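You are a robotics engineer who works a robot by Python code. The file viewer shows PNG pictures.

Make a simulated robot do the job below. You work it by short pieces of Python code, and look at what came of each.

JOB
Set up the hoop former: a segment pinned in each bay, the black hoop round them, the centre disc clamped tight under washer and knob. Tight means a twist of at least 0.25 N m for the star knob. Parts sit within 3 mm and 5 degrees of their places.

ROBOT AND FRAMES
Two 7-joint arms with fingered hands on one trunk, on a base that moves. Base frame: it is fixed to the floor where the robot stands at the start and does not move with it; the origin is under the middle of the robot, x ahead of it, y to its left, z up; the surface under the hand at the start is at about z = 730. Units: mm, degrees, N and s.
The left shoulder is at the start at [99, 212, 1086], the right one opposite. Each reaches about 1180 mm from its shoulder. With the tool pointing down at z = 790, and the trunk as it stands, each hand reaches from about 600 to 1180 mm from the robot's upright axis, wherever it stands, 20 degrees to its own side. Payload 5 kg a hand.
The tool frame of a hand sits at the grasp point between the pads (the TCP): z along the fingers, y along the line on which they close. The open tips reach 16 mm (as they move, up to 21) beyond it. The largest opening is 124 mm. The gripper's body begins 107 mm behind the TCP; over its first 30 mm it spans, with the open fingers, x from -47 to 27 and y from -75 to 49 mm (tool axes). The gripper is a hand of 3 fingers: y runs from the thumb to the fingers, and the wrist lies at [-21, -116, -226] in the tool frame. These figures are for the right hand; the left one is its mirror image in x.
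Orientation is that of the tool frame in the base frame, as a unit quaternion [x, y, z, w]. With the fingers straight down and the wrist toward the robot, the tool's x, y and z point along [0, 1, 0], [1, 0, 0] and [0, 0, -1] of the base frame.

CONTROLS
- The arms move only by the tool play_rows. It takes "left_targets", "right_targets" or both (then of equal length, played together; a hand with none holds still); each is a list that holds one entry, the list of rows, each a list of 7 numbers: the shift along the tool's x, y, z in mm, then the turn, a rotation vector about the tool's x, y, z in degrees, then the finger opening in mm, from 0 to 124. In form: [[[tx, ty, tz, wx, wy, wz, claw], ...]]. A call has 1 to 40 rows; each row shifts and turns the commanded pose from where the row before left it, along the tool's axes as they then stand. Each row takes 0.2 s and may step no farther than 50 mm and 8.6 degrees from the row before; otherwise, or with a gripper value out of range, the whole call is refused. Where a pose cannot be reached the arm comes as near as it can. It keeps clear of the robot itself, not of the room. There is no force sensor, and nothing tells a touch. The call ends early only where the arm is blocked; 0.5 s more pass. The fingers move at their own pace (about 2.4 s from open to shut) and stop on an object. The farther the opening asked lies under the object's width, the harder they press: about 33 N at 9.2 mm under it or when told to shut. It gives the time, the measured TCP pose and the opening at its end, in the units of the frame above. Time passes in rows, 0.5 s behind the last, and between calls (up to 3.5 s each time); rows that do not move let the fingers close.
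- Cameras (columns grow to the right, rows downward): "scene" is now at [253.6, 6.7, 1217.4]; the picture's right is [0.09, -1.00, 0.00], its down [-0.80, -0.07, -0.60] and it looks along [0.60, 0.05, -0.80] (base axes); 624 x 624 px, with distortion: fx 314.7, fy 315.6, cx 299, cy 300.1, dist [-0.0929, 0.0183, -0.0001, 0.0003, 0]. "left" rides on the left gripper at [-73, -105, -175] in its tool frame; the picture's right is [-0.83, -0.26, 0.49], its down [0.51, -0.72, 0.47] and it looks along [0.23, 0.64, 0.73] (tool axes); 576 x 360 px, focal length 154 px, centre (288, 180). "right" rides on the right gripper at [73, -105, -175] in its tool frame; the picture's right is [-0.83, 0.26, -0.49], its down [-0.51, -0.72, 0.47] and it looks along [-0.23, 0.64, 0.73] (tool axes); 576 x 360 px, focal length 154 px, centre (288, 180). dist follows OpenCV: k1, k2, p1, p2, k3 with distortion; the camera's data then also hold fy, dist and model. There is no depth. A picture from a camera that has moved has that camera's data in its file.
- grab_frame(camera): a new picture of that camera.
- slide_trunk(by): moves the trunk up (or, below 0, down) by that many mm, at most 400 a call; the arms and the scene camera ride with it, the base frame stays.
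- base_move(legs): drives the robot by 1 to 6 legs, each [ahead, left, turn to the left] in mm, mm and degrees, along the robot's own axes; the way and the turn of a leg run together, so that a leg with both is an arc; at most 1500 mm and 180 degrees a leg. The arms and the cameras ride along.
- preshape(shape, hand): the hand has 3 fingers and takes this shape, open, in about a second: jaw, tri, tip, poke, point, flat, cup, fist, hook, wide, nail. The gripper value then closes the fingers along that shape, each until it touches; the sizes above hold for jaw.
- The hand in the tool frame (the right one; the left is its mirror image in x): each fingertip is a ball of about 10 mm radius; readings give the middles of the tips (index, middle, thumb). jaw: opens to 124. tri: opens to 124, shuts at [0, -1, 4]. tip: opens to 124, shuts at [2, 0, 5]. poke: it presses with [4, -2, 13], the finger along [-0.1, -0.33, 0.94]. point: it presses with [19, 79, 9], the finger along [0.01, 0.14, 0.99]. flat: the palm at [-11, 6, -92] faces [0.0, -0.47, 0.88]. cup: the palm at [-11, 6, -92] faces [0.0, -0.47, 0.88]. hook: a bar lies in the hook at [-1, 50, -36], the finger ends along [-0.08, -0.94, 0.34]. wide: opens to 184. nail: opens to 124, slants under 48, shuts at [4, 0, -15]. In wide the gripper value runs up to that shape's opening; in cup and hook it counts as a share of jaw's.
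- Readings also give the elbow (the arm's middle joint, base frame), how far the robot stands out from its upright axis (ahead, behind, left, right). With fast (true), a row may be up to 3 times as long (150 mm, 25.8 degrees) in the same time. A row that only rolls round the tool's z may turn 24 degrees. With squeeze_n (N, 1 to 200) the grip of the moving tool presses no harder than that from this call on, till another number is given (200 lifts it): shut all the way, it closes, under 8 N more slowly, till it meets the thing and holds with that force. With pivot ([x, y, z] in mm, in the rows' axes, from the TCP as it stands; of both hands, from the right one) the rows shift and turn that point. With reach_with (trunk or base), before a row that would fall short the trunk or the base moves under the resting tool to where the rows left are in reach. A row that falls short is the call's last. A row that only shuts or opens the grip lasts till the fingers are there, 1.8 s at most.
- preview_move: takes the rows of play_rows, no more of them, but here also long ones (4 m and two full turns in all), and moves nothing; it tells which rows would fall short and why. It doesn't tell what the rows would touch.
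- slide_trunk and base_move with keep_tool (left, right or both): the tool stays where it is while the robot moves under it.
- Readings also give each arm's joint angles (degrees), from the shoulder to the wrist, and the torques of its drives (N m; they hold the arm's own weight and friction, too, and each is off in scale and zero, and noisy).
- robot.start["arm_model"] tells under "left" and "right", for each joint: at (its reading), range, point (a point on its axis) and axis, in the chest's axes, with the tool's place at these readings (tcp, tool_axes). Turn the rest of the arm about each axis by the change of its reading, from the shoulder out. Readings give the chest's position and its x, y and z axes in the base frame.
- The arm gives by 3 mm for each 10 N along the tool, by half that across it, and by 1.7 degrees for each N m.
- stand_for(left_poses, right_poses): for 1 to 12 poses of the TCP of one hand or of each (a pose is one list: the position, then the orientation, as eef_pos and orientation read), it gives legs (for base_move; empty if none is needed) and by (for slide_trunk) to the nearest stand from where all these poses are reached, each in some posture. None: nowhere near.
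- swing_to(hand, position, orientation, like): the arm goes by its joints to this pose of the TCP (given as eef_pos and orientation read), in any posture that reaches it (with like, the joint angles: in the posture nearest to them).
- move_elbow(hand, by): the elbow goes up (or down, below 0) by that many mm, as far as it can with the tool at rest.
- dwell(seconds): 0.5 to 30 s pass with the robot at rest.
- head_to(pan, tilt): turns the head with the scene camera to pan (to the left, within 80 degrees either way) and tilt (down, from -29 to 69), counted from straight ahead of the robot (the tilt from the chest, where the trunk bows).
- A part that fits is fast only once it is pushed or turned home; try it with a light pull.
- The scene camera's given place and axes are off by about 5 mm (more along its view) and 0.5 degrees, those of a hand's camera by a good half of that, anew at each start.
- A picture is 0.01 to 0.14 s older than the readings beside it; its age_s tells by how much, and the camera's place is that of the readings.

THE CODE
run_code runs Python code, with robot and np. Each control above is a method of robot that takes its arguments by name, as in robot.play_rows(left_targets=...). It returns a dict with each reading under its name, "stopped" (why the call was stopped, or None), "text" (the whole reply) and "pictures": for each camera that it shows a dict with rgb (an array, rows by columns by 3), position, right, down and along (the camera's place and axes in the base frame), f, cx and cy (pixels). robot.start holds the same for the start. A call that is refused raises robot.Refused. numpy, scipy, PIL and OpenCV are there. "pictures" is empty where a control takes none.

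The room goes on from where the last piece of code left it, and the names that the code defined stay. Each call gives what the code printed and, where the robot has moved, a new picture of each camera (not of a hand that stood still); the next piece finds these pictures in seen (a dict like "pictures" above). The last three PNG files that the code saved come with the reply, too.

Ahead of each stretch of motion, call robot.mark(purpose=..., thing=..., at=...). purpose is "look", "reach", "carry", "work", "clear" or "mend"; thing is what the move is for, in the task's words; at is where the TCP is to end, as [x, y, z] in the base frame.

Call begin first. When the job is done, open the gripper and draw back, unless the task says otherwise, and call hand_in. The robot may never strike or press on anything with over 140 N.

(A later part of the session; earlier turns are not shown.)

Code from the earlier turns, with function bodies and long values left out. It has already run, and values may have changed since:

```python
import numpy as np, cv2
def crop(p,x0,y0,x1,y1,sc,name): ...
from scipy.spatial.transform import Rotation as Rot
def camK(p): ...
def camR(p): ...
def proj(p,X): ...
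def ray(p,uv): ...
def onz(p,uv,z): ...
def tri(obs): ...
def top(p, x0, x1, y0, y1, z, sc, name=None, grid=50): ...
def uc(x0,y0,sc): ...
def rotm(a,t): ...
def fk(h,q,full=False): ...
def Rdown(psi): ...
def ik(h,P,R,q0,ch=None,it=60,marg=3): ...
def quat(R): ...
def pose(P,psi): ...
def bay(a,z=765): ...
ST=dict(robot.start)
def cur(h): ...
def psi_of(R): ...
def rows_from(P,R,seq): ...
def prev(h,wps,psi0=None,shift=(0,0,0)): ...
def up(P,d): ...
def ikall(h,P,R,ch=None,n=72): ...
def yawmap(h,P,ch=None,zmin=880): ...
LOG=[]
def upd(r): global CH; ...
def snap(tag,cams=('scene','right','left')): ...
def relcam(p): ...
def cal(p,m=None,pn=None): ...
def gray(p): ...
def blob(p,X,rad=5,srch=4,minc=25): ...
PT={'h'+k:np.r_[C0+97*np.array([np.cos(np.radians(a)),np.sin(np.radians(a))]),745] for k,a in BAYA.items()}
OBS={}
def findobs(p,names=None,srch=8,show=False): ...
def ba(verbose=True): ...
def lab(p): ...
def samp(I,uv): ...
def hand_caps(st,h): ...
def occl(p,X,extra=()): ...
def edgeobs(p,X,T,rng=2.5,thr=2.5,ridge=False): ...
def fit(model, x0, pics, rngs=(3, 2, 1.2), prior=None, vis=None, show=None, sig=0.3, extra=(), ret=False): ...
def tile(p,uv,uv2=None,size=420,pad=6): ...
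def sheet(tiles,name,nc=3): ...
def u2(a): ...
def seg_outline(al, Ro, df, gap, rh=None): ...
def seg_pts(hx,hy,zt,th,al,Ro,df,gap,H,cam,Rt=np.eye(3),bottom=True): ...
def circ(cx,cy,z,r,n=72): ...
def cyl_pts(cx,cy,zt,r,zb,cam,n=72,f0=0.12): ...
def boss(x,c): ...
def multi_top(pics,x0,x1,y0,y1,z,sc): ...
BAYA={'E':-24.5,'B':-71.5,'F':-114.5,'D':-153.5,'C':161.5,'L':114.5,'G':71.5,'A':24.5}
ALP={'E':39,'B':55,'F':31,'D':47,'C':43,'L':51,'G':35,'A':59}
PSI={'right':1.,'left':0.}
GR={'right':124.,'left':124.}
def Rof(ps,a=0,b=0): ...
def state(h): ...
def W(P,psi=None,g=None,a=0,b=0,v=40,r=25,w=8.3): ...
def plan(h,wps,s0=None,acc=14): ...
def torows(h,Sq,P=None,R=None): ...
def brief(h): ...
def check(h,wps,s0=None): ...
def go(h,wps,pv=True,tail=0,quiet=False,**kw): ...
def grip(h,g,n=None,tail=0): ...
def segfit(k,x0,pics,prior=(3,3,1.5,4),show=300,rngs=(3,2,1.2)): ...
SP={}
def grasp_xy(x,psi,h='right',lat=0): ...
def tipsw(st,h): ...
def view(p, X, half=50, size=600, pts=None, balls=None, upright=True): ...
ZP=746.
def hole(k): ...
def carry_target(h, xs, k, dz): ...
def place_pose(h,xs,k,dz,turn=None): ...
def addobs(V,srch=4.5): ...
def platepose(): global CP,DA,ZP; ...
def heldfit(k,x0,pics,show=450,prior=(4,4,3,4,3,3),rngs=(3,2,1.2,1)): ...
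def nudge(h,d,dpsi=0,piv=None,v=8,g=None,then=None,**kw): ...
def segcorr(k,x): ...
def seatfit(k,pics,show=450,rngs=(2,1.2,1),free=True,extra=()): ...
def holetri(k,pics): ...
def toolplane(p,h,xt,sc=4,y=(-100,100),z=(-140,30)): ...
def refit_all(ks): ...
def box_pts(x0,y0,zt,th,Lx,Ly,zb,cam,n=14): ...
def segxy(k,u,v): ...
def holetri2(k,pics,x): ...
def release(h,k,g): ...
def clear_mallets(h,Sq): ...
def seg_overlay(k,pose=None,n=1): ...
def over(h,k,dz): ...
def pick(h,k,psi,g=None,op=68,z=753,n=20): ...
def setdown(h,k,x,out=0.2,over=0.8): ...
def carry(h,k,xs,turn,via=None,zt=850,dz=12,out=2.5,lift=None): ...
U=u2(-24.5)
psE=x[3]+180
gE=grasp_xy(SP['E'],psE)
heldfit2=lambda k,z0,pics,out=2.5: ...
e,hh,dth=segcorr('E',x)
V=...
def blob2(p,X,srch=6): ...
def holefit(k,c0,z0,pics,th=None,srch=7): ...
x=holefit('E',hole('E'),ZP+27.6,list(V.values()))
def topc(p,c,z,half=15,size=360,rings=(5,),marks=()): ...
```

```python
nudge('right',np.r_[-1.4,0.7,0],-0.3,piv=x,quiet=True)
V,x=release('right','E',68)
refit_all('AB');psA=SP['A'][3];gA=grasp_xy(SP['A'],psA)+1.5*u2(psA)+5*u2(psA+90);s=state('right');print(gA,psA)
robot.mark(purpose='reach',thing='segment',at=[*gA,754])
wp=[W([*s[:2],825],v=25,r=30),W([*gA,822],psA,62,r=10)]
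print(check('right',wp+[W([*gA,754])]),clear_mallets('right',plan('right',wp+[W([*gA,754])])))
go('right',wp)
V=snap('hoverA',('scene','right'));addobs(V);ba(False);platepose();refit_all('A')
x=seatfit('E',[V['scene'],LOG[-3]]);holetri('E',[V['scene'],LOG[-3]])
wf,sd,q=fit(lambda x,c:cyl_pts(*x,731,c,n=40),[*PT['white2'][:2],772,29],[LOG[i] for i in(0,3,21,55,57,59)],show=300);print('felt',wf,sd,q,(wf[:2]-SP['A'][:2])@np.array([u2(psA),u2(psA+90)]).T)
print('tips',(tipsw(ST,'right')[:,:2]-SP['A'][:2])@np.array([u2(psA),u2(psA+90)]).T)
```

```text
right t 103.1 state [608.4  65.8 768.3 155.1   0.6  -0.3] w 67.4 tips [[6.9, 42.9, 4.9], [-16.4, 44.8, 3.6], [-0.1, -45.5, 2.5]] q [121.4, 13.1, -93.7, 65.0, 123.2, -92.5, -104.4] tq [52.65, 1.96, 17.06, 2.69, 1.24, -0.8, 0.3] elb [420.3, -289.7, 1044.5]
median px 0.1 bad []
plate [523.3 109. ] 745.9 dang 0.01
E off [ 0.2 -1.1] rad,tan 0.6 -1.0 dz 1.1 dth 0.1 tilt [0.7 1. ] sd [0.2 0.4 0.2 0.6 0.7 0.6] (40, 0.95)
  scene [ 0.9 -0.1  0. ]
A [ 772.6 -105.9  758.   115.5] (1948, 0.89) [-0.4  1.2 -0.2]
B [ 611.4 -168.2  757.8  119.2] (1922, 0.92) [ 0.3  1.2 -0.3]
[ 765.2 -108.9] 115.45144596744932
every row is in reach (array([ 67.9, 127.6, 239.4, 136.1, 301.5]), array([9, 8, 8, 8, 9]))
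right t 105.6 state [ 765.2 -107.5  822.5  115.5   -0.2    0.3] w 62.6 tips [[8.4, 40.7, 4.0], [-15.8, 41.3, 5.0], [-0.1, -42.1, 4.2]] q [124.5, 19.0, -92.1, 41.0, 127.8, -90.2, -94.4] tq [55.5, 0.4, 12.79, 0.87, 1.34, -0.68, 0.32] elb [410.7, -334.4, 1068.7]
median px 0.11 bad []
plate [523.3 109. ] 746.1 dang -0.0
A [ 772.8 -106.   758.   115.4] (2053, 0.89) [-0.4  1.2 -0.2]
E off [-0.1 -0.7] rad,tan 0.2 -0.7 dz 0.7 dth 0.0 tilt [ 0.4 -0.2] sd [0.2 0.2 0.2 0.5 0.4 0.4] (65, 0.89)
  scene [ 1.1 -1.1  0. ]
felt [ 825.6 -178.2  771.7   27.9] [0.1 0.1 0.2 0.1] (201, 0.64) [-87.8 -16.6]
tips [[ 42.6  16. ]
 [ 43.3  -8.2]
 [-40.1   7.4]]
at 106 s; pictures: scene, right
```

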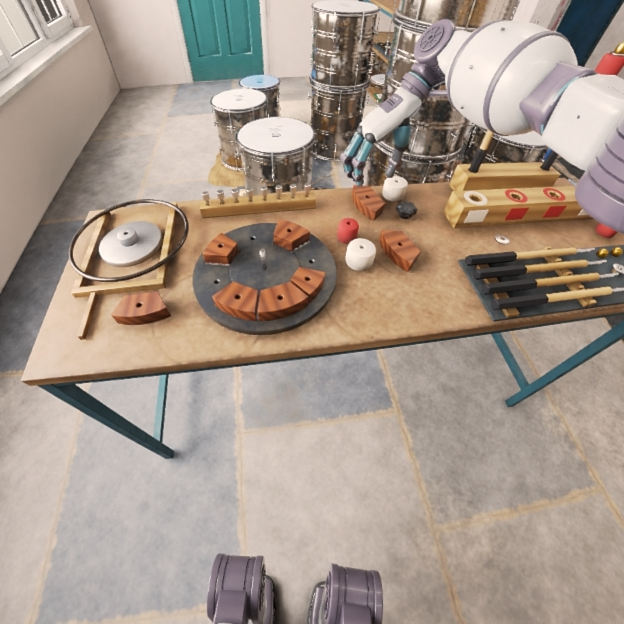

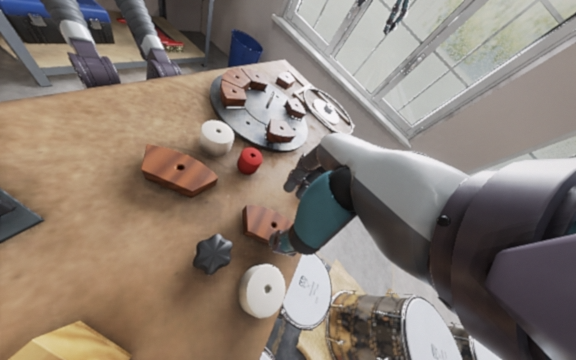

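```python
gA=SP['A'][:2]+0.5*u2(psA)+5*u2(psA+90)
xs=pick('right','A',psA,g=gA,op=62,n=22)
assert 42<ST['right_width']<52
V,z0=carry('right','A',xs,-91,zt=840,dz=13,out=3)
x=heldfit2('A',z0,list(V.values()),out=3)
```

```text
right t 108.6 state [ 767.3 -108.3  755.2  115.     0.1    0. ] w 43.3 tips [[9.6, 31.7, 5.8], [-15.8, 31.4, 5.1], [0.1, -33.7, 4.2]] q [120.1, 17.6, -92.5, 38.1, 126.6, -86.9, -98.0] tq [56.47, 1.57, 11.84, 0.95, 1.14, -0.66, 0.36] elb [412.4, -323.2, 1032.9]
[ 773.5 -104.9  758.1  114.9] [0.2 0.2 0.2 0.4] (78, 0.73) [ 772.8 -106.   758.   115.4]
right t 112.4 state [609.2 154.8 781.8  25.    0.1  -0.1] w 43.1 tips [[8.2, 31.0, 5.0], [-15.8, 31.4, 5.1], [0.1, -33.7, 4.2]] q [143.2, 13.5, -120.1, 100.7, 61.1, -47.1, 79.6] tq [46.31, 3.82, 18.81, -3.73, -0.62, 0.07, 0.33] elb [405.1, -295.6, 1204.7]
median px 0.11 bad []
plate [523.2 109. ] 746.1 dang 0.01
expected top 784.6960270476955
 hole right [1.  0.8]
fit [612.3 149.8 784.8  24.3  -0.5  -0.7] [0.2 0.1 0.3 0.3 0.3 0.3] (94, 0.86) | bottom off xy [1.2 0.3] rad,tan 1.2 -0.2 height 11.1 dth -0.2
at 112 s; pictures: scene, right, a.png
```

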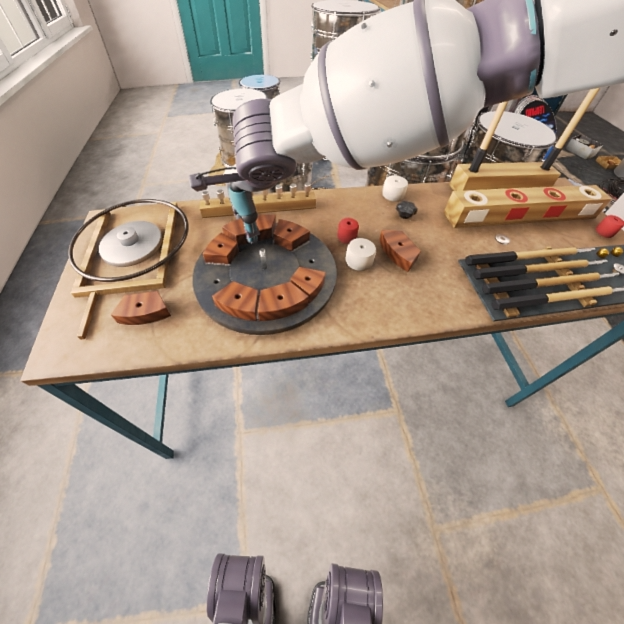

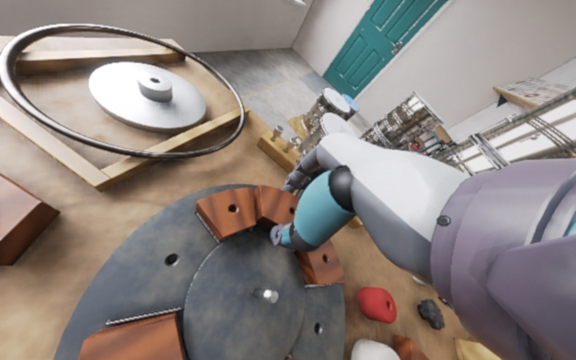

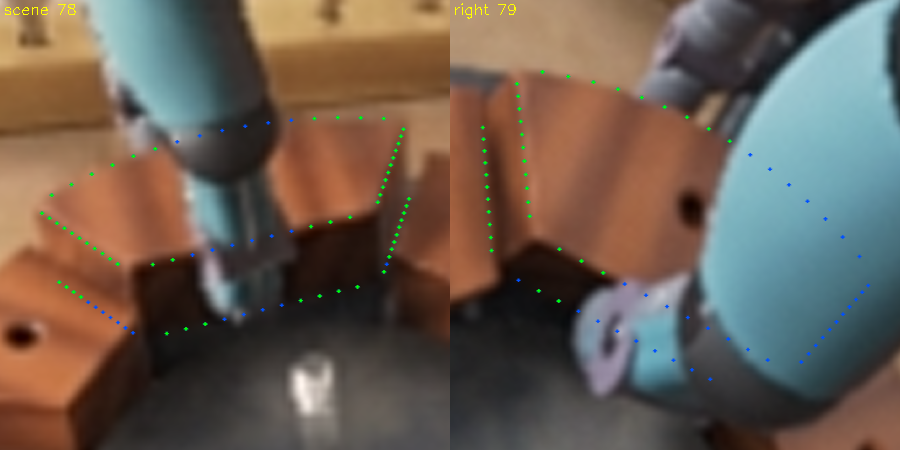

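```python
def topfit(k,x0,pics,prior=(2,2,.6,2,.5,.5),rngs=(1.5,1.2,1)):
    def m(x,c):
        X,T,v=seg_pts(*x[:4],ALP[k],122,70,2,27.6,c,Rt=Rot.from_rotvec([x[4],x[5],0],degrees=True).as_matrix())
        n=len(v)//2;v[n+16:n+27]=False;v[n+38:]=False;return X,T,v
    x,sd,q=fit(m,np.r_[x0[:4],0,0],pics,prior=prior,show=450,rngs=rngs);e=x[:2]-hole(k);U=u2(BAYA[k])
    print('topfit',x,sd,q,'rad,tan',round(e@U,1),round(float(np.cross(U,e)),1),'height',round(x[2]-ZP-27.6,1),'dth',round(x[3]-BAYA[k],1));return x
x=topfit('A',x,list(V.values()))
def setdown(h,k,x,out=0.2,over=0.6):
    e,hh,dth=segcorr(k,x);tq0=np.array(ST[h+'_joint torques']);z0=state(h)[2]
    nudge(h,np.r_[e+out*u2(BAYA[k]),-(hh-6.5)],dth,piv=x,then=np.array([0,0,-6.5-over]),v=5)
    print('dtq',np.array(ST[h+'_joint torques'])-tq0,'dz',state(h)[2]-z0,'wanted',-hh)
    V=snap('set'+k,('scene',h));addobs(V);ba(False);platepose()
    x=topfit(k,np.r_[hole(k),ZP+27.6,BAYA[k]],list(V.values()));sheet(fit.tiles+[topc(V[h],hole(k),ZP+27.3,size=450,rings=(6,))],'a.png');return V,x
V,x=setdown('right','A',x,out=0.3)
```

```text
topfit [611.9 149.9 784.9  24.8   0.1  -0. ] [0.3 0.2 0.4 0.5 0.4 0.3] (62, 0.95) rad,tan 0.7 0.4 height 11.3 dth 0.3
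right t 113.2 state [610.3 154.8 769.7  24.6   0.   -0.2] w 43.1 tips [[8.2, 31.0, 5.0], [-15.8, 31.4, 5.1], [0.1, -33.7, 4.2]] q [142.1, 13.4, -120.1, 100.5, 59.7, -47.4, 80.7] tq [44.48, 3.42, 17.62, -3.04, -0.7, 0.06, 0.47] elb [408.1, -294.8, 1197.2]
dtq [-1.8 -0.4 -1.2  0.7 -0.1 -0.   0.1] dz -12.099999999999909 wanted -11.267071934301839
median px 0.11 bad []
plate [523.2 109. ] 746.1 dang 0.0
topfit [612.1 149.  774.   25.    0.1  -0.3] [0.4 0.2 0.4 0.5 0.4 0.3] (56, 0.93) rad,tan 0.6 -0.4 height 0.2 dth 0.5
at 113 s; pictures: scene, right, a.png
```

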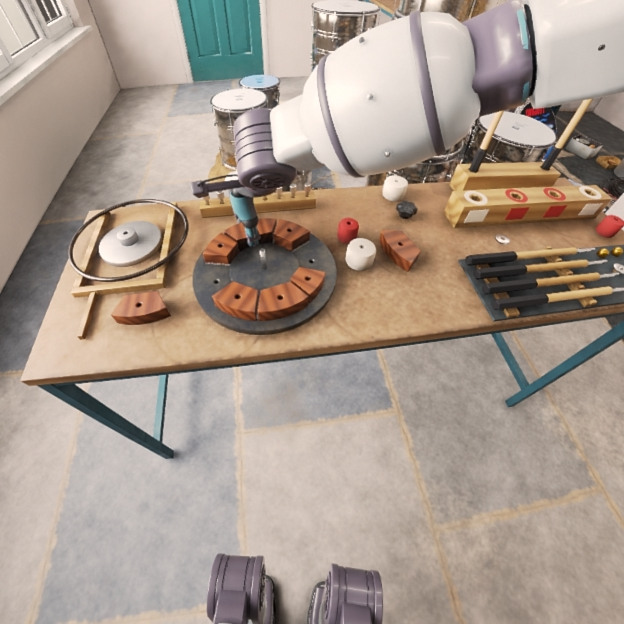

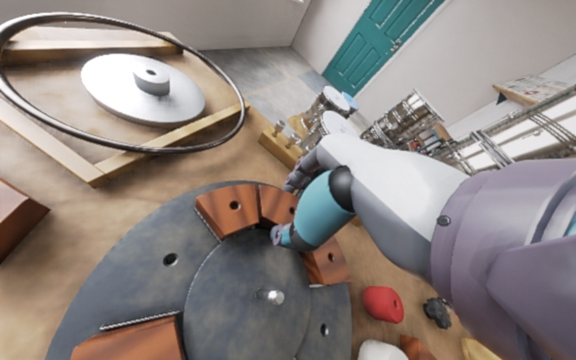

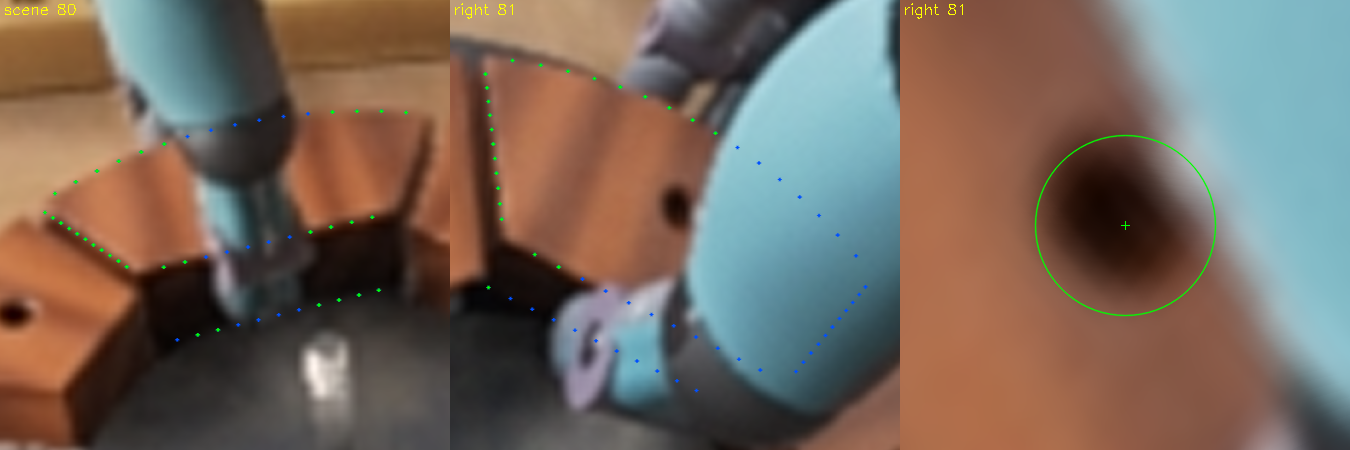

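```python
V,x=release('right','A',68)
refit_all('B');psB=SP['B'][3]-180;gB=grasp_xy(SP['B'],psB)-1*u2(SP['B'][3]);s=state('right');print(gB,psB)
robot.mark(purpose='reach',thing='segment',at=[*gB,754])
wp=[W([*s[:2],830],v=25,r=30),W([*gB,822],psB,62,r=10)]
go('right',wp)
V=snap('hoverB',('scene','right'));addobs(V);ba(False);platepose();refit_all('B')
x=seatfit('A',[V['scene'],LOG[-3]]);holetri('A',[V['scene'],V['right']])
F_=np.array([u2(SP['B'][3]),u2(SP['B'][3]+90)]).T
print('felts',(PT['white'][:2]-SP['B'][:2])@F_,(PT['red'][:2]-SP['B'][:2])@F_,'tips',(tipsw(ST,'right')[:,:2]-SP['B'][:2])@F_)
```

```text
right t 114.6 state [610.7 154.4 769.9  24.6   0.   -0.2] w 67.2 tips [[9.4, 43.2, 5.4], [-16.1, 43.5, 5.2], [0.4, -45.4, 4.3]] q [142.1, 13.4, -120.2, 100.5, 59.7, -47.4, 80.7] tq [46.03, 3.65, 18.35, -3.51, -0.75, 0.15, 0.43] elb [408.1, -294.8, 1197.2]
median px 0.11 bad []
plate [523.2 108.9] 746.2 dang 0.0
A off [-0.5 -0.4] rad,tan -0.6 -0.2 dz 1.1 dth 0.4 tilt [ 0.2 -0.3] sd [0.4 0.2 0.5 0.7 0.6 0.5] (49, 0.94)
  right [ 0.8 -0.1  0. ]
B [ 611.2 -167.9  758.2  119.1] (2322, 0.9) [ 0.4  1.1 -0.5]
[ 614.8 -168.2] -60.86177644688047
right t 117.9 state [ 613.1 -167.8  822.5  -61.    -0.2    0.3] w 62.5 tips [[8.2, 41.4, 5.2], [-15.9, 40.6, 4.8], [0.2, -41.5, 4.2]] q [147.8, 31.7, -122.3, 107.2, 74.3, -90.8, 134.6] tq [42.57, -0.77, 14.41, -2.71, -0.99, -1.12, 0.36] elb [348.5, -437.3, 1221.7]
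median px 0.11 bad []
plate [523.2 109. ] 746.2 dang -0.0
B [ 611.2 -167.9  758.2  119.1] (2404, 0.9) [ 0.4  1.1 -0.6]
A off [-0.3 -0.4] rad,tan -0.4 -0.2 dz 0.7 dth 0.1 tilt [-0.3 -0.3] sd [0.4 0.2 0.5 0.7 0.6 0.4] (65, 0.95)
  scene [ 0.6 -0.2  0. ]
felts [ 92. -12.] [ 80.  -86.3] tips [[-42.3  -9.8]
 [-41.4  14.3]
 [ 40.7  -2. ]]
at 118 s; pictures: scene, right
```

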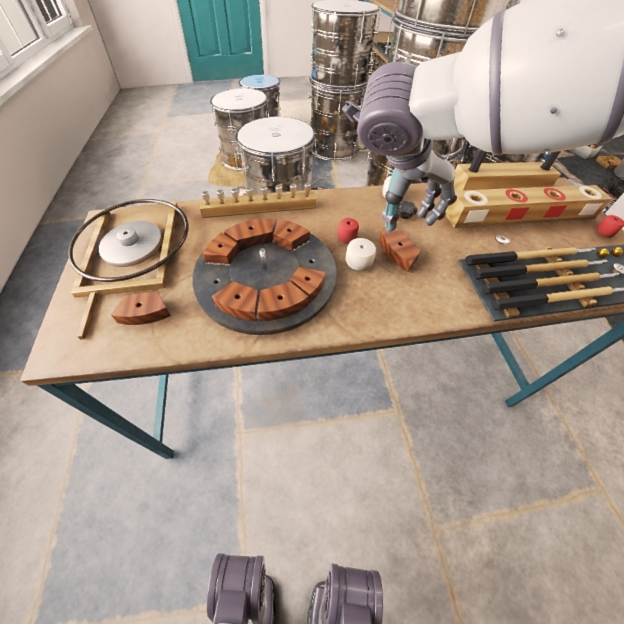

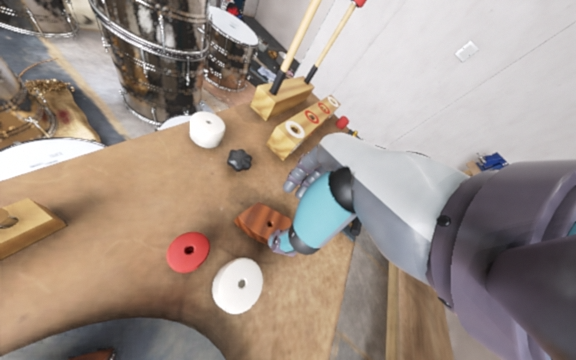

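```python
gB=grasp_xy(SP['B'],psB)-0.7*u2(SP['B'][3])
xs=pick('right','B',psB,g=gB,op=62,n=22)
assert 42<ST['right_width']<52
V,z0=carry('right','B',xs,169,zt=840,dz=13,out=3)
x=heldfit2('B',z0,list(V.values()),out=3);x=topfit('B',x,list(V.values()))
```

```text
right t 120.7 state [ 615.4 -168.   753.   -61.    -0.1   -0.3] w 45.8 tips [[9.2, 30.5, 5.2], [-16.0, 31.5, 5.1], [0.1, -34.8, 3.2]] q [142.4, 30.3, -124.3, 105.4, 70.2, -88.0, 137.2] tq [46.09, 2.23, 16.56, -2.72, -1.01, -1.27, 0.27] elb [369.7, -427.7, 1181.6]
[ 611.7 -167.1  758.1  119.4] [0.2 0.2 0.3 0.3] (56, 0.86) [ 611.2 -167.9  758.2  119.1]
right t 126.4 state [549.9  15.6 782.7 108.3  -0.3   0.2] w 45.1 tips [[8.2, 30.6, 4.0], [-14.7, 32.0, 5.0], [0.1, -34.8, 3.2]] q [127.1, 34.1, -100.7, 95.2, 122.0, -57.1, -59.6] tq [45.85, 1.63, 19.36, 1.21, 1.37, 0.21, 0.39] elb [364.4, -451.5, 1086.3]
median px 0.11 bad []
plate [523.2 108.9] 746.2 dang -0.0
expected top 787.8428093358548
 hole scene [-2.  -4.5]
 hole right [-1.5 -4.6]
fit [551.5  12.6 788.  -72.    0.2   1.9] [0.1 0.1 0.2 0.3 0.4 0.3] (64, 0.83) | bottom off xy [-3.5 -4.2] rad,tan 2.9 -4.6 height 14.2 dth -0.5
topfit [551.3  12.7 788.  -71.9   0.1   1.5] [0.1 0.2 0.2 0.3 0.3 0.3] (57, 0.89) rad,tan 3.1 -3.9 height 14.2 dth -0.4
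at 126 s; pictures: scene, right, a.png
```

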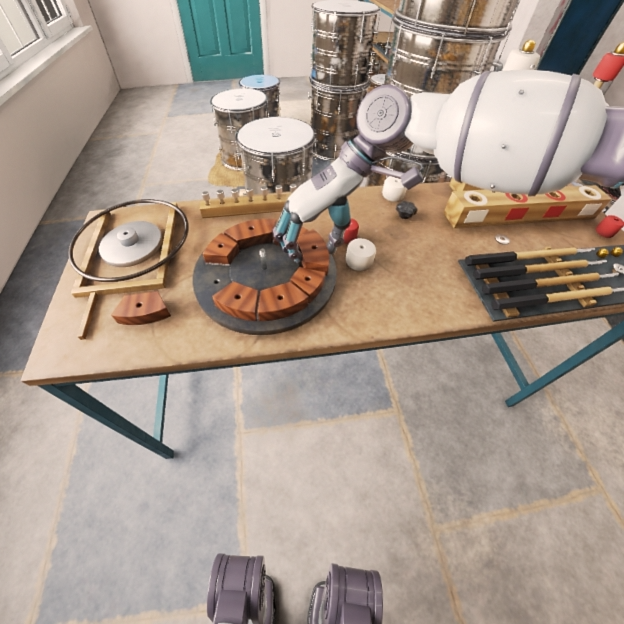

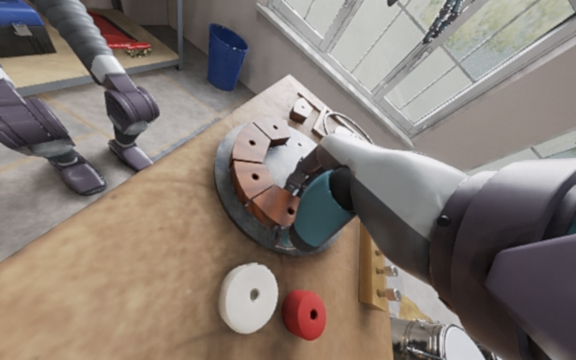

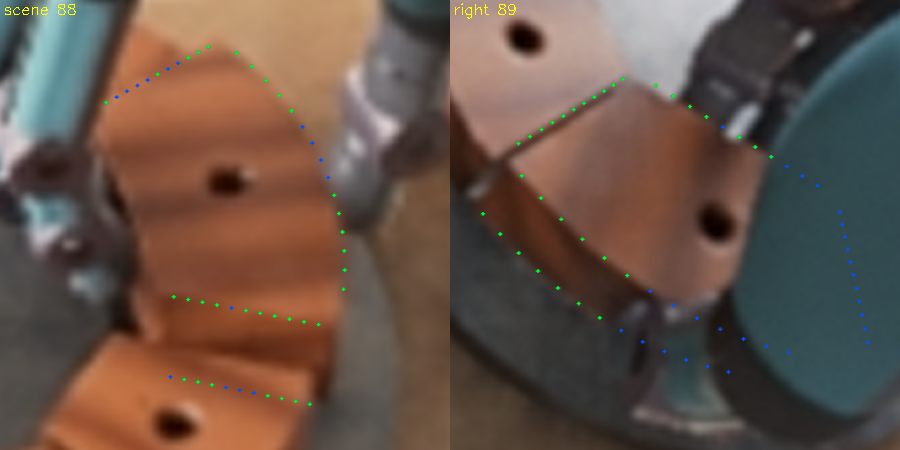

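```python
x[5]*=0.6
V,x=setdown('right','B',x,out=0.3)
holetri('B',V.values())
```

```text
right t 127.6 state [553.   18.9 768.5 108.6  -0.3   0.2] w 45.1 tips [[8.2, 30.6, 4.0], [-14.9, 31.2, 5.7], [1.0, -35.0, 2.3]] q [125.8, 33.3, -100.5, 94.0, 121.5, -57.1, -60.5] tq [45.83, -0.2, 19.39, 0.49, 0.95, 1.13, -0.01] elb [367.5, -443.9, 1073.2]
dtq [-0.  -1.8  0.  -0.7 -0.4  0.9 -0.4] dz -14.200000000000045 wanted -14.160477706700135
median px 0.11 bad []
plate [523.2 108.9] 746.3 dang -0.0
topfit [555.2  16.3 774.6 -72.1   0.2   0.4] [0.2 0.1 0.2 0.3 0.3 0.2] (64, 0.84) rad,tan 1.0 1.0 height 0.7 dth -0.6
  scene [ 1.4 -1.3 -0. ]
  right [ 1.3 -0.6  0. ]
  tri [ 1.1 -1.2  0.6]
at 128 s; pictures: scene, right, a.png
```

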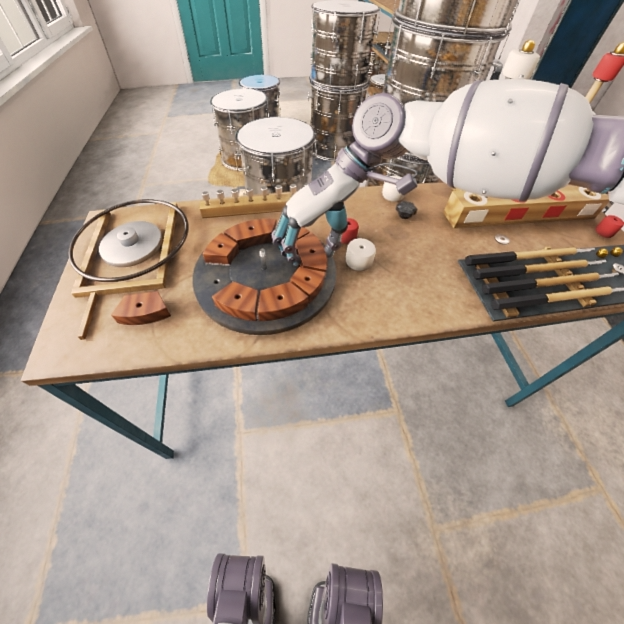

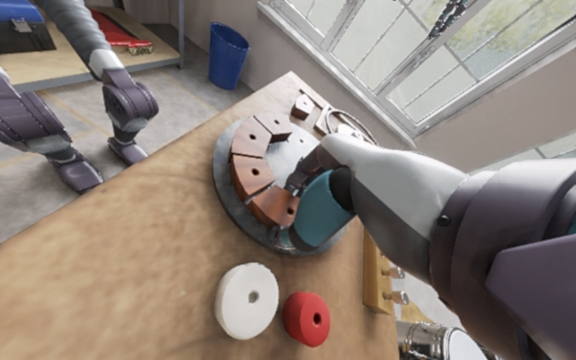

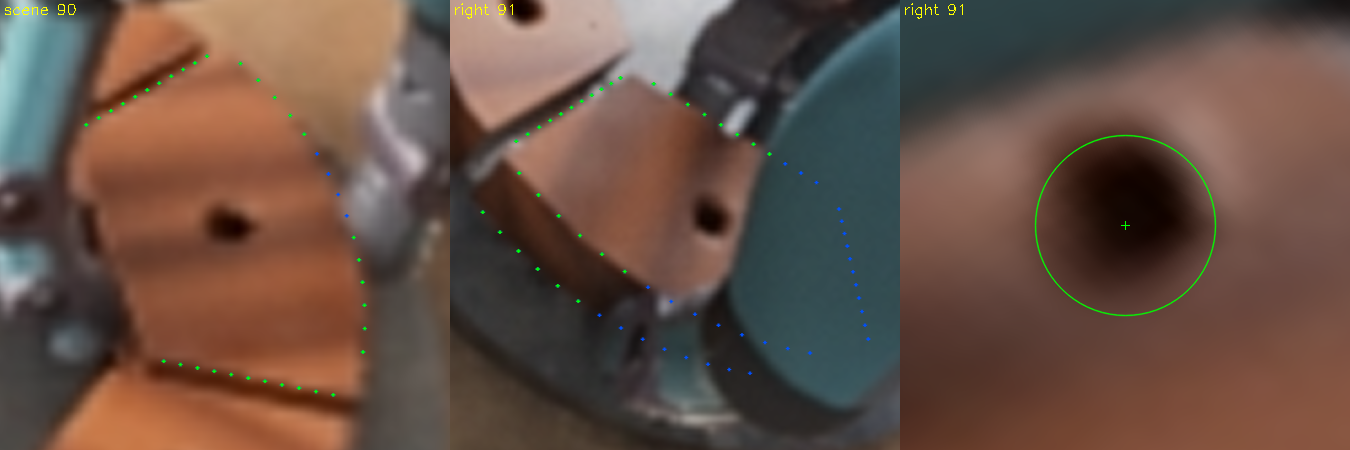

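```python
nudge('right',np.r_[-1.0,0.7,-0.3],0.4,piv=x,quiet=True)
V,x=release('right','B',66)
refit_all('L');psL=SP['L'][3]+180;gL=segxy('L',-1,0)
def go2(wl,wr,pv=True,**kw):
    SL,SR=plan('left',wl),plan('right',wr);n=max(len(SL),len(SR))
    def res(Sq,h):
        s0=state(h);A=np.vstack([s0,Sq]);t=np.linspace(0,len(Sq),n+1)[1:];return np.array([np.interp(t,np.arange(len(A)),A[:,j]) for j in range(7)]).T
    SL,SR=res(SL,'left'),res(SR,'right');rl,rr=torows('left',SL),torows('right',SR);assert n<=40
    if pv:
        t=robot.preview_move(left_targets=[rl],right_targets=[rr])['text'].split('\n')[0]
        if 'every row' not in t: raise RuntimeError(t)
    r=upd(robot.play_rows(left_targets=[rl],right_targets=[rr],**kw))
    for h,Sq in(('left',SL),('right',SR)): PSI[h]=Sq[-1,3];GR[h]=Sq[-1,6];brief(h)
    if r.get('stopped'): raise RuntimeError(r['stopped'])
    return r
s=state('right');print(gL,psL)
print(check('left',[W([*(gL+[25,0]),850],psL,r=20),W([*gL,800]),W([*gL,753]),W([*(gL+[10,-10]),815]),W([*hole('L'),820],-65.5),W([*hole('L'),769])]))
print(check('right',[W([*s[:2],840],v=25,r=30),W([760,42,850],58,r=10),W([760,42,786])]))
```

```text
right t 129.6 state [553.7  20.3 768.  108.8  -0.3   0.2] w 65.6 tips [[7.8, 41.7, 4.1], [-14.9, 42.0, 5.3], [0.5, -43.8, 4.0]] q [125.7, 33.2, -100.5, 93.9, 121.4, -57.0, -60.6] tq [44.74, 2.04, 19.82, 0.45, 1.11, 0.21, 0.53] elb [367.7, -444.5, 1077.1]
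median px 0.11 bad []
plate [523.2 108.9] 746.3 dang -0.0
B off [ 1.1 -0.7] rad,tan 1.0 0.8 dz 0.6 dth -0.2 tilt [-0.7  0.3] sd [0.1 0.1 0.2 0.3 0.5 0.3] (62, 0.9)
  scene [ 1.1 -0.8  0. ]
  right [ 1.4 -0.5  0. ]
  tri [ 1.2 -0.7  0.1]
L [ 406.9  320.7  758.6 -165.1] (3675, 0.9) [-0.2  1.5 -0.9]
[407.9 321. ] 14.875773749697714
every row is in reach
every row is in reach
at 130 s; pictures: scene, right
```

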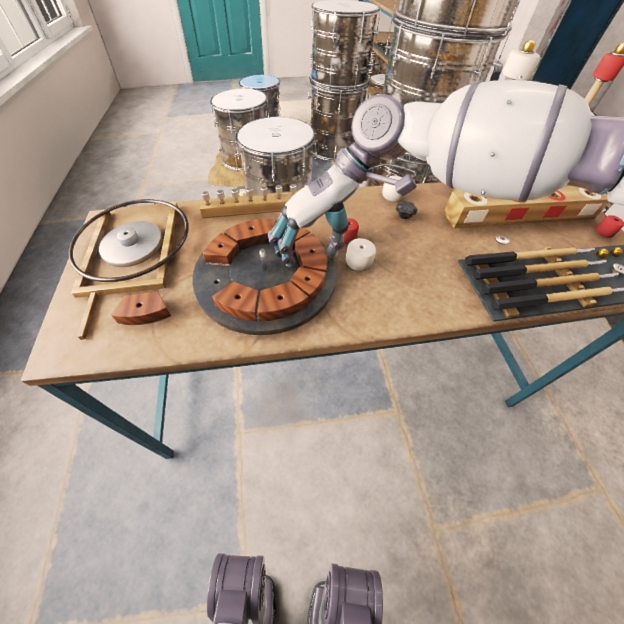

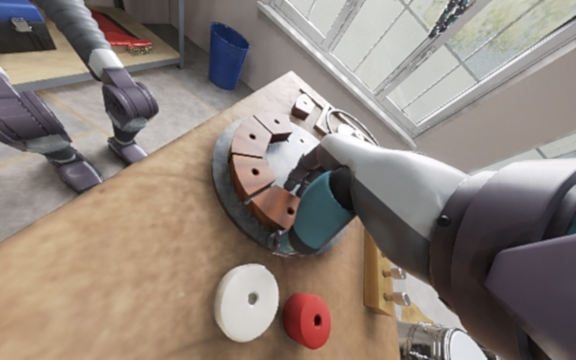

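```python
robot.mark(purpose='reach',thing='segment',at=[*gL,753])
go2([W([*(gL+[25,5]),860],psL,124,r=30),W([*(gL+[8,2]),825],v=25)],[W([*s[:2],845],v=25,r=30),W([760,42,850],58,110,r=10)])
upd(robot.preshape(shape='tip',hand='left'));upd(robot.preshape(shape='tip',hand='right'));GR['left']=GR['right']=124
V=snap('hoverL');addobs(V,6);ba();platepose();refit_all('L')
```

```text
left t 132.3 state [414.3 323.  826.4  15.1  -0.1   0.1] w 123.5 tips [[-9.3, 70.7, 4.2], [16.0, 71.8, 6.0], [-0.4, -72.6, 1.6]] q [52.7, 64.1, -12.9, 142.7, 42.9, -98.0, 62.5] tq [18.29, 24.33, 12.77, 3.37, -0.93, 0.55, 0.07] elb [47.0, 638.5, 887.1]
right t 132.3 state [758.2  41.8 851.1  58.2  -0.1  -0.2] w 110.6 tips [[9.2, 63.9, 5.0], [-16.0, 63.4, 5.3], [0.2, -65.6, 3.7]] q [137.0, 22.6, -109.9, 73.8, 113.6, -41.8, -15.4] tq [53.05, 0.77, 17.06, -3.33, 0.5, 0.59, 0.39] elb [395.9, -362.8, 1160.3]
median px 0.11 bad []
scene [ 1.54  0.26  4.38 -0.18  0.19 -0.35] [0.46 1.02 1.23 0.05 0.04 0.03]
right [ 2.11  2.   -1.98 -0.19  0.03 -0.05] [0.76 0.73 1.12 0.03 0.03 0.03]
left [ 2.26 -2.64  0.72  0.02  0.2  -0.09] [1.01 0.96 1.41 0.09 0.12 0.07]
disc [584.  423.9 765.9] [0.3 0.4 1.6] 66
hA [611.  149.8 745. ] [0.2 0.2 1.5] 45
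hB [553.6  17.8 745.3] [0.2 0.1 1.5] 59
hC [430.8 140.5 745.2] [0.2 0.2 1.5] 16
hD [435.9  66.2 745.9] [0.3 0.2 1.6] 21
hE [611.1  69.4 745.4] [0.2 0.2 1.5] 31
hF [482.7  21.4 745.2] [0.2 0.2 1.5] 30
hG [553.8 201.9 745. ] [0.3 0.3 1.6] 8
hL [482.6 198.1 745.3] [0.2 0.2 1.5] 66
red [647.7 -56.1 773.3] [0.1 0.1 1.5] 63
sA [ 772.5 -104.9  757.6] [0.2 0.2 1.5] 33
sB [ 611.6 -166.8  757.5] [0.2 0.2 1.5] 48
sC [ 678.1 -309.3  758. ] [0.4 0.4 1.6] 7
sD [ 700.1 -512.4  757.4] [0.3 0.4 1.6] 15
sE [ 815.6 -279.2  757. ] [0.3 0.3 1.6] 19
sF [ 480.3 -105.5  757.5] [0.2 0.2 1.5] 28
sG [ 511.5 -247.9  758.3] [0.5 0.5 1.7] 5
sL [406.8 322.2 757.5] [0.3 0.3 1.5] 68
white [576.9 -81.7 773.3] [0.1 0.1 1.5] 58
white2 [ 825.7 -177.7  773. ] [0.3 0.2 1.6] 37
plate [523.2 108.9] 746.1 dang -0.01
L [ 407.   320.8  758.4 -165.1] (3763, 0.9) [-0.2  1.5 -0.9]
at 134 s; pictures: scene, right, left
```

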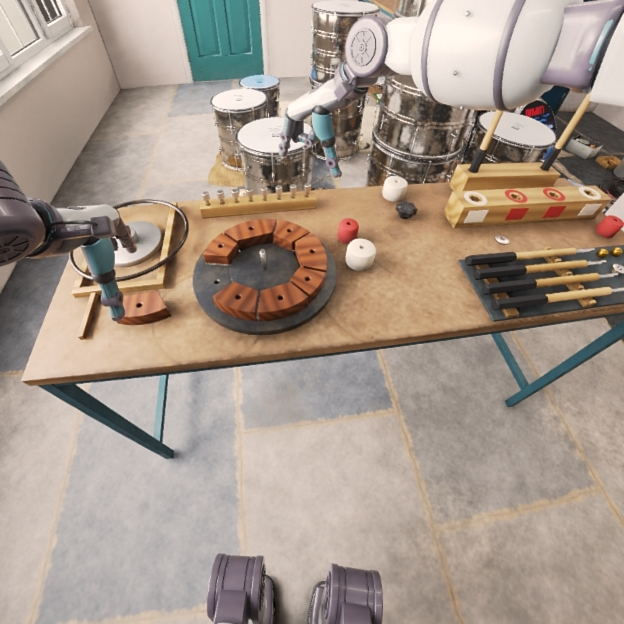

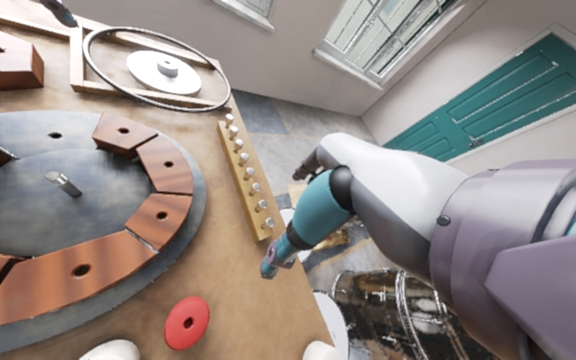

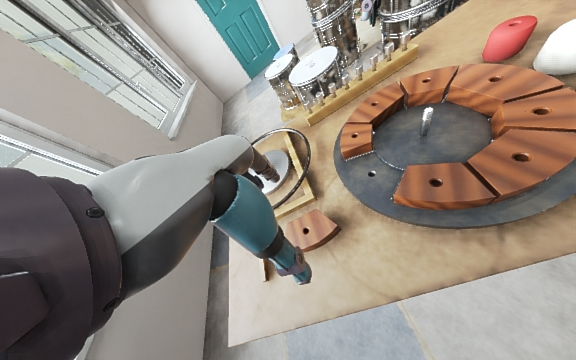

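```python
for k in 'GCDFEAB':
    PT['t'+k]=np.r_[hole(k)+[-.4,.8],ZP+27]
for i in range(len(LOG)-3,len(LOG)): addobs({0:LOG[i]})
for i,ks in ((60,'GCDF'),(61,'GCDF'),(66,'GCDF'),(67,'GCDF'),(79,'GE'),(85,'GCDFE'),(86,'GCDFEA'),(89,'CDF'),(92,'GCDF'),(93,'CDF')):
    p=LOG[i];ks=['t'+k for k in ks];o=occl(p,np.array([PT[k] for k in ks]));findobs(p,[k for k,b in zip(ks,o) if not b],srch=4)
ba(False);platepose()
for k in 'GCDFEAB': print(k,PT['t'+k]-np.r_[hole(k)+[-.4,.8],ZP+27],sum(1 for i,j in OBS if j=='t'+k))
xs=pick('left','L',psL,op=64,n=22)
assert 42<ST['left_width']<52
V,z0=carry('left','L',xs,-80,zt=822,dz=32,out=3,lift=state('left')[:2]+[8,-6])
x=heldfit2('L',z0,list(V.values()),out=3);x=topfit('L',x,list(V.values()))
```

```text
median px 0.11 bad []
plate [523.2 108.9] 746.1 dang -0.01
G [-0.1  0.1  0.4] 9
C [-0.9 -0.2  0.7] 10
D [-0.6 -0.7  0.5] 10
F [ 0.3 -0.1  0.5] 10
E [ 0.3 -0.9  0.4] 5
A [0.4 0.  0.4] 4
B [ 1.2 -0.7  0.3] 3
left t 140.0 state [408.4 318.4 752.   14.5  -0.    0.2] w 44.8 tips [[-1.2, 32.0, 4.4], [13.7, -3.4, -66.6], [-0.6, -33.9, 2.6]] q [42.8, 63.6, -15.0, 141.7, 33.5, -90.2, 63.3] tq [16.68, 25.23, 12.9, 5.97, -0.98, 0.41, 0.04] elb [11.1, 637.2, 872.1]
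[ 407.3  321.6  758.2 -165.9] [0.2 0.2 0.3 0.3] (50, 0.82) [ 407.   320.8  758.4 -165.1]
left t 143.3 state [478.6 200.9 801.2 -65.   -0.2  -0. ] w 44.4 tips [[-0.9, 30.8, 4.4], [12.6, -2.5, -70.6], [-0.9, -34.5, 2.9]] q [69.2, 52.9, -26.6, 121.4, 80.2, -79.8, -17.7] tq [27.19, 18.21, 14.15, 5.2, 0.54, 1.03, 0.13] elb [141.0, 585.5, 848.3]
median px 0.11 bad []
plate [523.2 108.8] 746.6 dang 0.0
expected top 807.3771559100069
 hole scene [-3.   7.3]
 hole left [-3.2  6.5]
fit [479.8 203.9 807.8 114.    0.    1.3] [0.1 0.1 0.2 0.2 0.3 0.2] (75, 0.92) | bottom off xy [-3.8  6.8] rad,tan 7.7 0.6 height 33.5 dth -0.5
topfit [479.8 203.8 807.6 114.1  -0.1   1.2] [0.2 0.1 0.2 0.2 0.3 0.2] (64, 0.91) rad,tan 7.4 0.1 height 33.4 dth -0.4
at 143 s; pictures: scene, left, a.png
```

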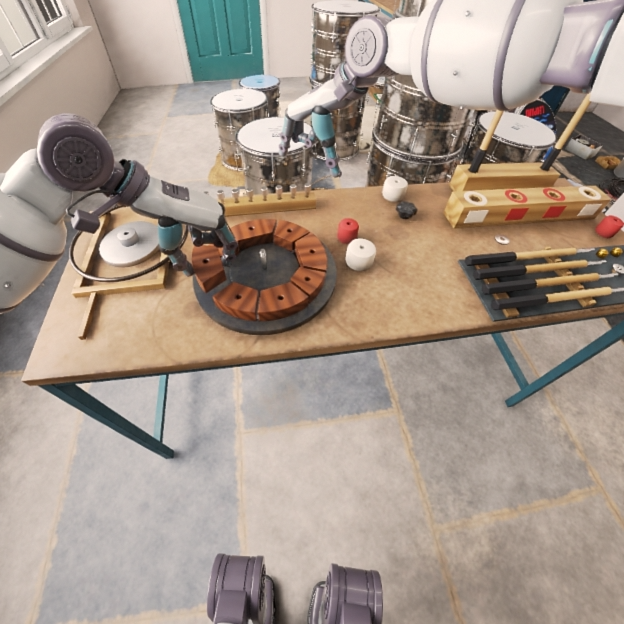

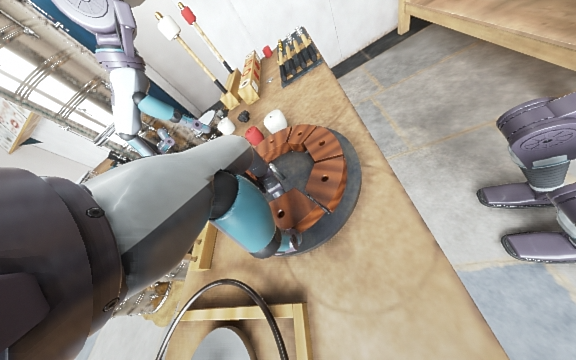

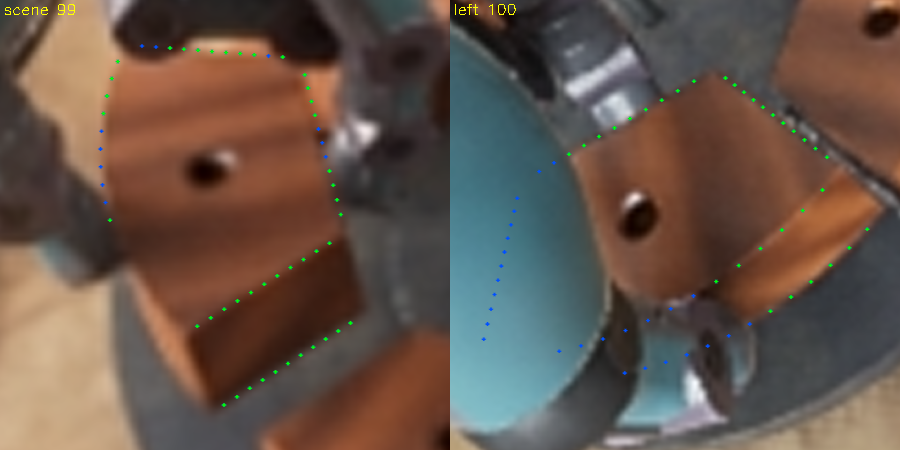

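```python
x[5]*=0.5
e,hh,dth=segcorr('L',x)
nudge('left',np.r_[e+1.5*u2(BAYA['L']),-(hh-8)],dth,piv=x,v=10,quiet=True)
V=snap('lowL',('scene','left'));addobs(V);ba(False);platepose()
x=heldfit2('L',ZP+27.6+8,list(V.values()),out=1.5);x=topfit('L',x,list(V.values()));x[5]*=0.5
V,x=setdown('left','L',x,out=0.1)
holetri('L',V.values())
```

```text
median px 0.11 bad []
plate [523.1 108.8] 746.8 dang 0.02
 hole scene [-0.4  0.1]
 hole left [-0.4  0.2]
fit [482.9 197.1 782.  114.9  -0.    0.6] [0.1 0.1 0.2 0.3 0.4 0.3] (67, 0.88) | bottom off xy [-0.3  0. ] rad,tan 0.2 0.3 height 7.6 dth 0.4
topfit [483.  197.1 782.  114.9   0.    0.5] [0.2 0.1 0.2 0.3 0.3 0.3] (60, 0.93) rad,tan -0.0 -0.1 height 7.6 dth 0.4
left t 145.6 state [480.8 195.3 767.9 -64.9  -0.1  -0.2] w 44.9 tips [[-0.9, 30.8, 4.4], [12.6, -2.5, -70.6], [-0.9, -34.5, 2.9]] q [66.9, 52.0, -28.0, 120.5, 77.6, -77.5, -19.0] tq [27.18, 17.13, 13.96, 5.77, 0.57, 0.9, 0.05] elb [132.9, 576.6, 839.6]
dtq [ 0.3 -0.9 -0.8 -0.3 -0.1 -0.2  0. ] dz -7.600000000000023 wanted -7.553333465821311
median px 0.11 bad []
plate [523.1 108.8] 746.8 dang 0.01
topfit [482.5 197.1 774.8 114.6  -0.    0.4] [0.2 0.1 0.2 0.3 0.3 0.3] (63, 0.89) rad,tan 0.3 0.3 height 0.3 dth 0.1
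  scene [-0.3  0.7  0. ]
  left [-0.7 -0.2  0. ]
  tri [-1.4  0.2  1.1]
at 146 s; pictures: scene, left, a.png
```

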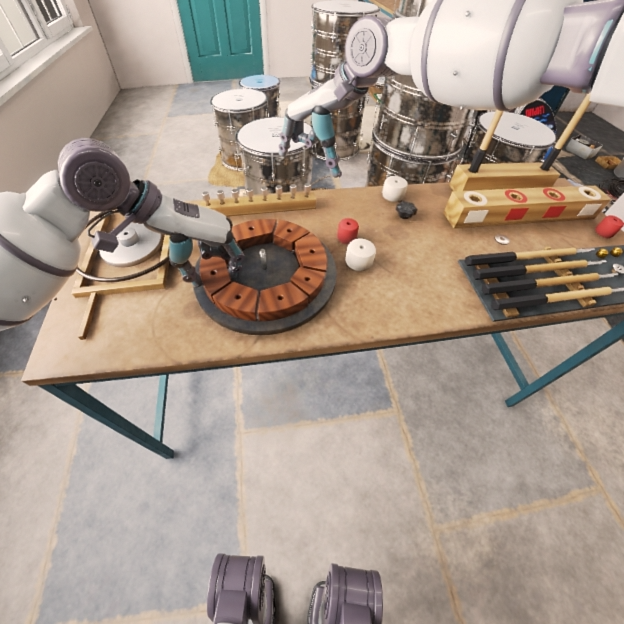

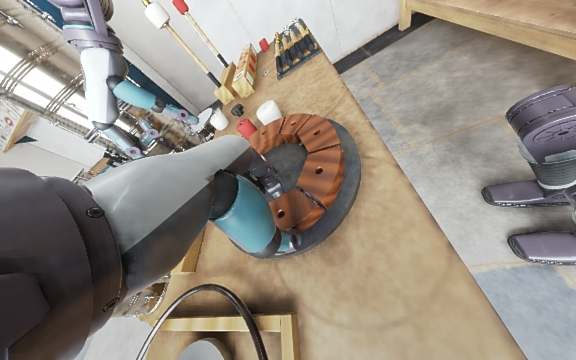

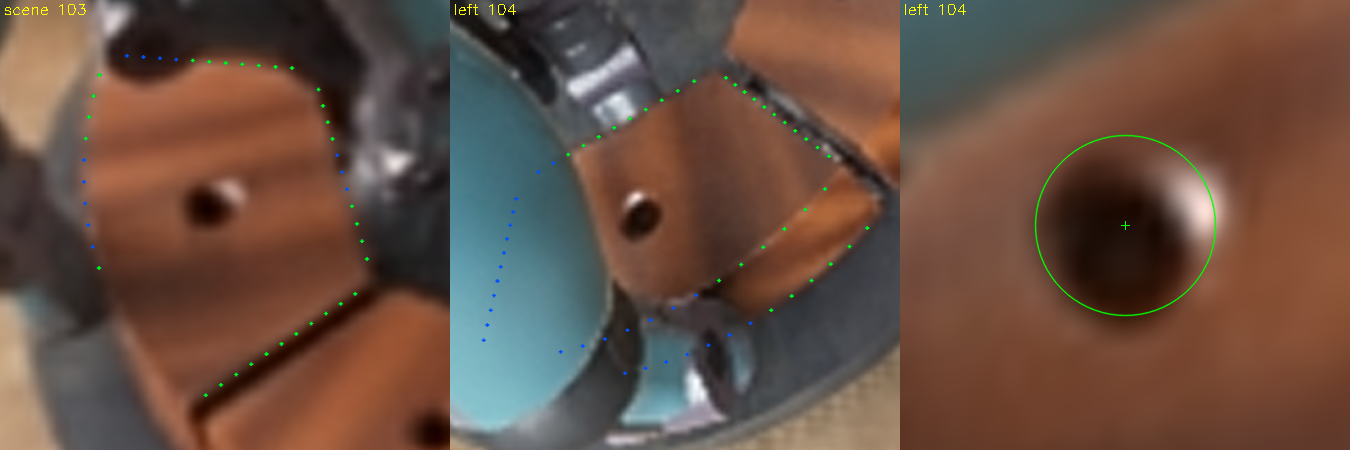

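```python
V,x=release('left','L',66)
def torus_pts(cx,cy,cz,R,r,cam,rx=0,ry=0,n=90):
    X,T,U=circ(0,0,0,R,n);Rt=Rot.from_rotvec([rx,ry,0],degrees=True).as_matrix();X=X@Rt.T+[cx,cy,cz];T=T@Rt.T
    d=cam-X;N=np.cross(T,d);N/=np.linalg.norm(N,axis=1,keepdims=True)
    return np.vstack([X+r*N,X-r*N]),np.vstack([T,T]),np.ones(2*n,bool)
pics=[LOG[i] for i in(0,2,3,13,39,79,81,95)]
HP,sd,q=fit(lambda x,c:torus_pts(*x,c),[588,427,758,126,4],pics,show=450,rngs=(3,2,1.2,1));print('hoop',HP,sd,q);TL=[fit.tiles[i] for i in(0,1,5)]
hub,sd,q=fit(lambda x,c:cyl_pts(*x,c,n=30,f0=.2),[584.4,423.2,767,20,745],pics,show=450,rngs=(3,2,1.2,1));print('hub',hub,sd,q);TL+=[fit.tiles[5]]
dsc,sd,q=fit(lambda x,c:cyl_pts(*x,c,f0=.2),[584.4,423.2,742,69,731],pics,show=450,rngs=(3,2,1.2,1));print('disc',dsc,sd,q);TL+=[fit.tiles[0],fit.tiles[5]]
sheet(TL,'a.png')
```

```text
left t 147.0 state [480.7 194.1 767.8 -64.9  -0.1  -0.2] w 65.8 tips [[-0.2, 42.1, 5.2], [13.7, -4.6, -57.6], [-0.2, -43.5, 3.9]] q [66.9, 52.0, -28.0, 120.5, 77.5, -77.5, -19.0] tq [26.94, 17.36, 14.0, 6.42, 0.51, 0.77, 0.1] elb [138.7, 577.6, 837.4]
median px 0.1 bad []
plate [523.1 108.8] 746.8 dang 0.01
L off [-0.6  0. ] rad,tan 0.3 0.6 dz 0.4 dth 0.1 tilt [-0.1  0.5] sd [0.2 0.1 0.3 0.3 0.5 0.3] (64, 0.91)
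  scene [-0.1  0.6  0. ]
  left [-0.5 -0.2  0. ]
  tri [-1.1  0.1  1.1]
hoop [590.5 427.1 754.2 127.4   2. ] [0.  0.1 0.1 0.  0. ] (1204, 0.69)
hub [584.1 423.5 766.2  19.7 745.8] [0.1 0.2 0.1 0.1 0.2] (217, 0.9)
disc [583.6 423.3 744.5  68.6 732.6] [0.1 0.1 0.1 0.  0.1] (644, 0.87)
at 147 s; pictures: scene, left, a.png
```

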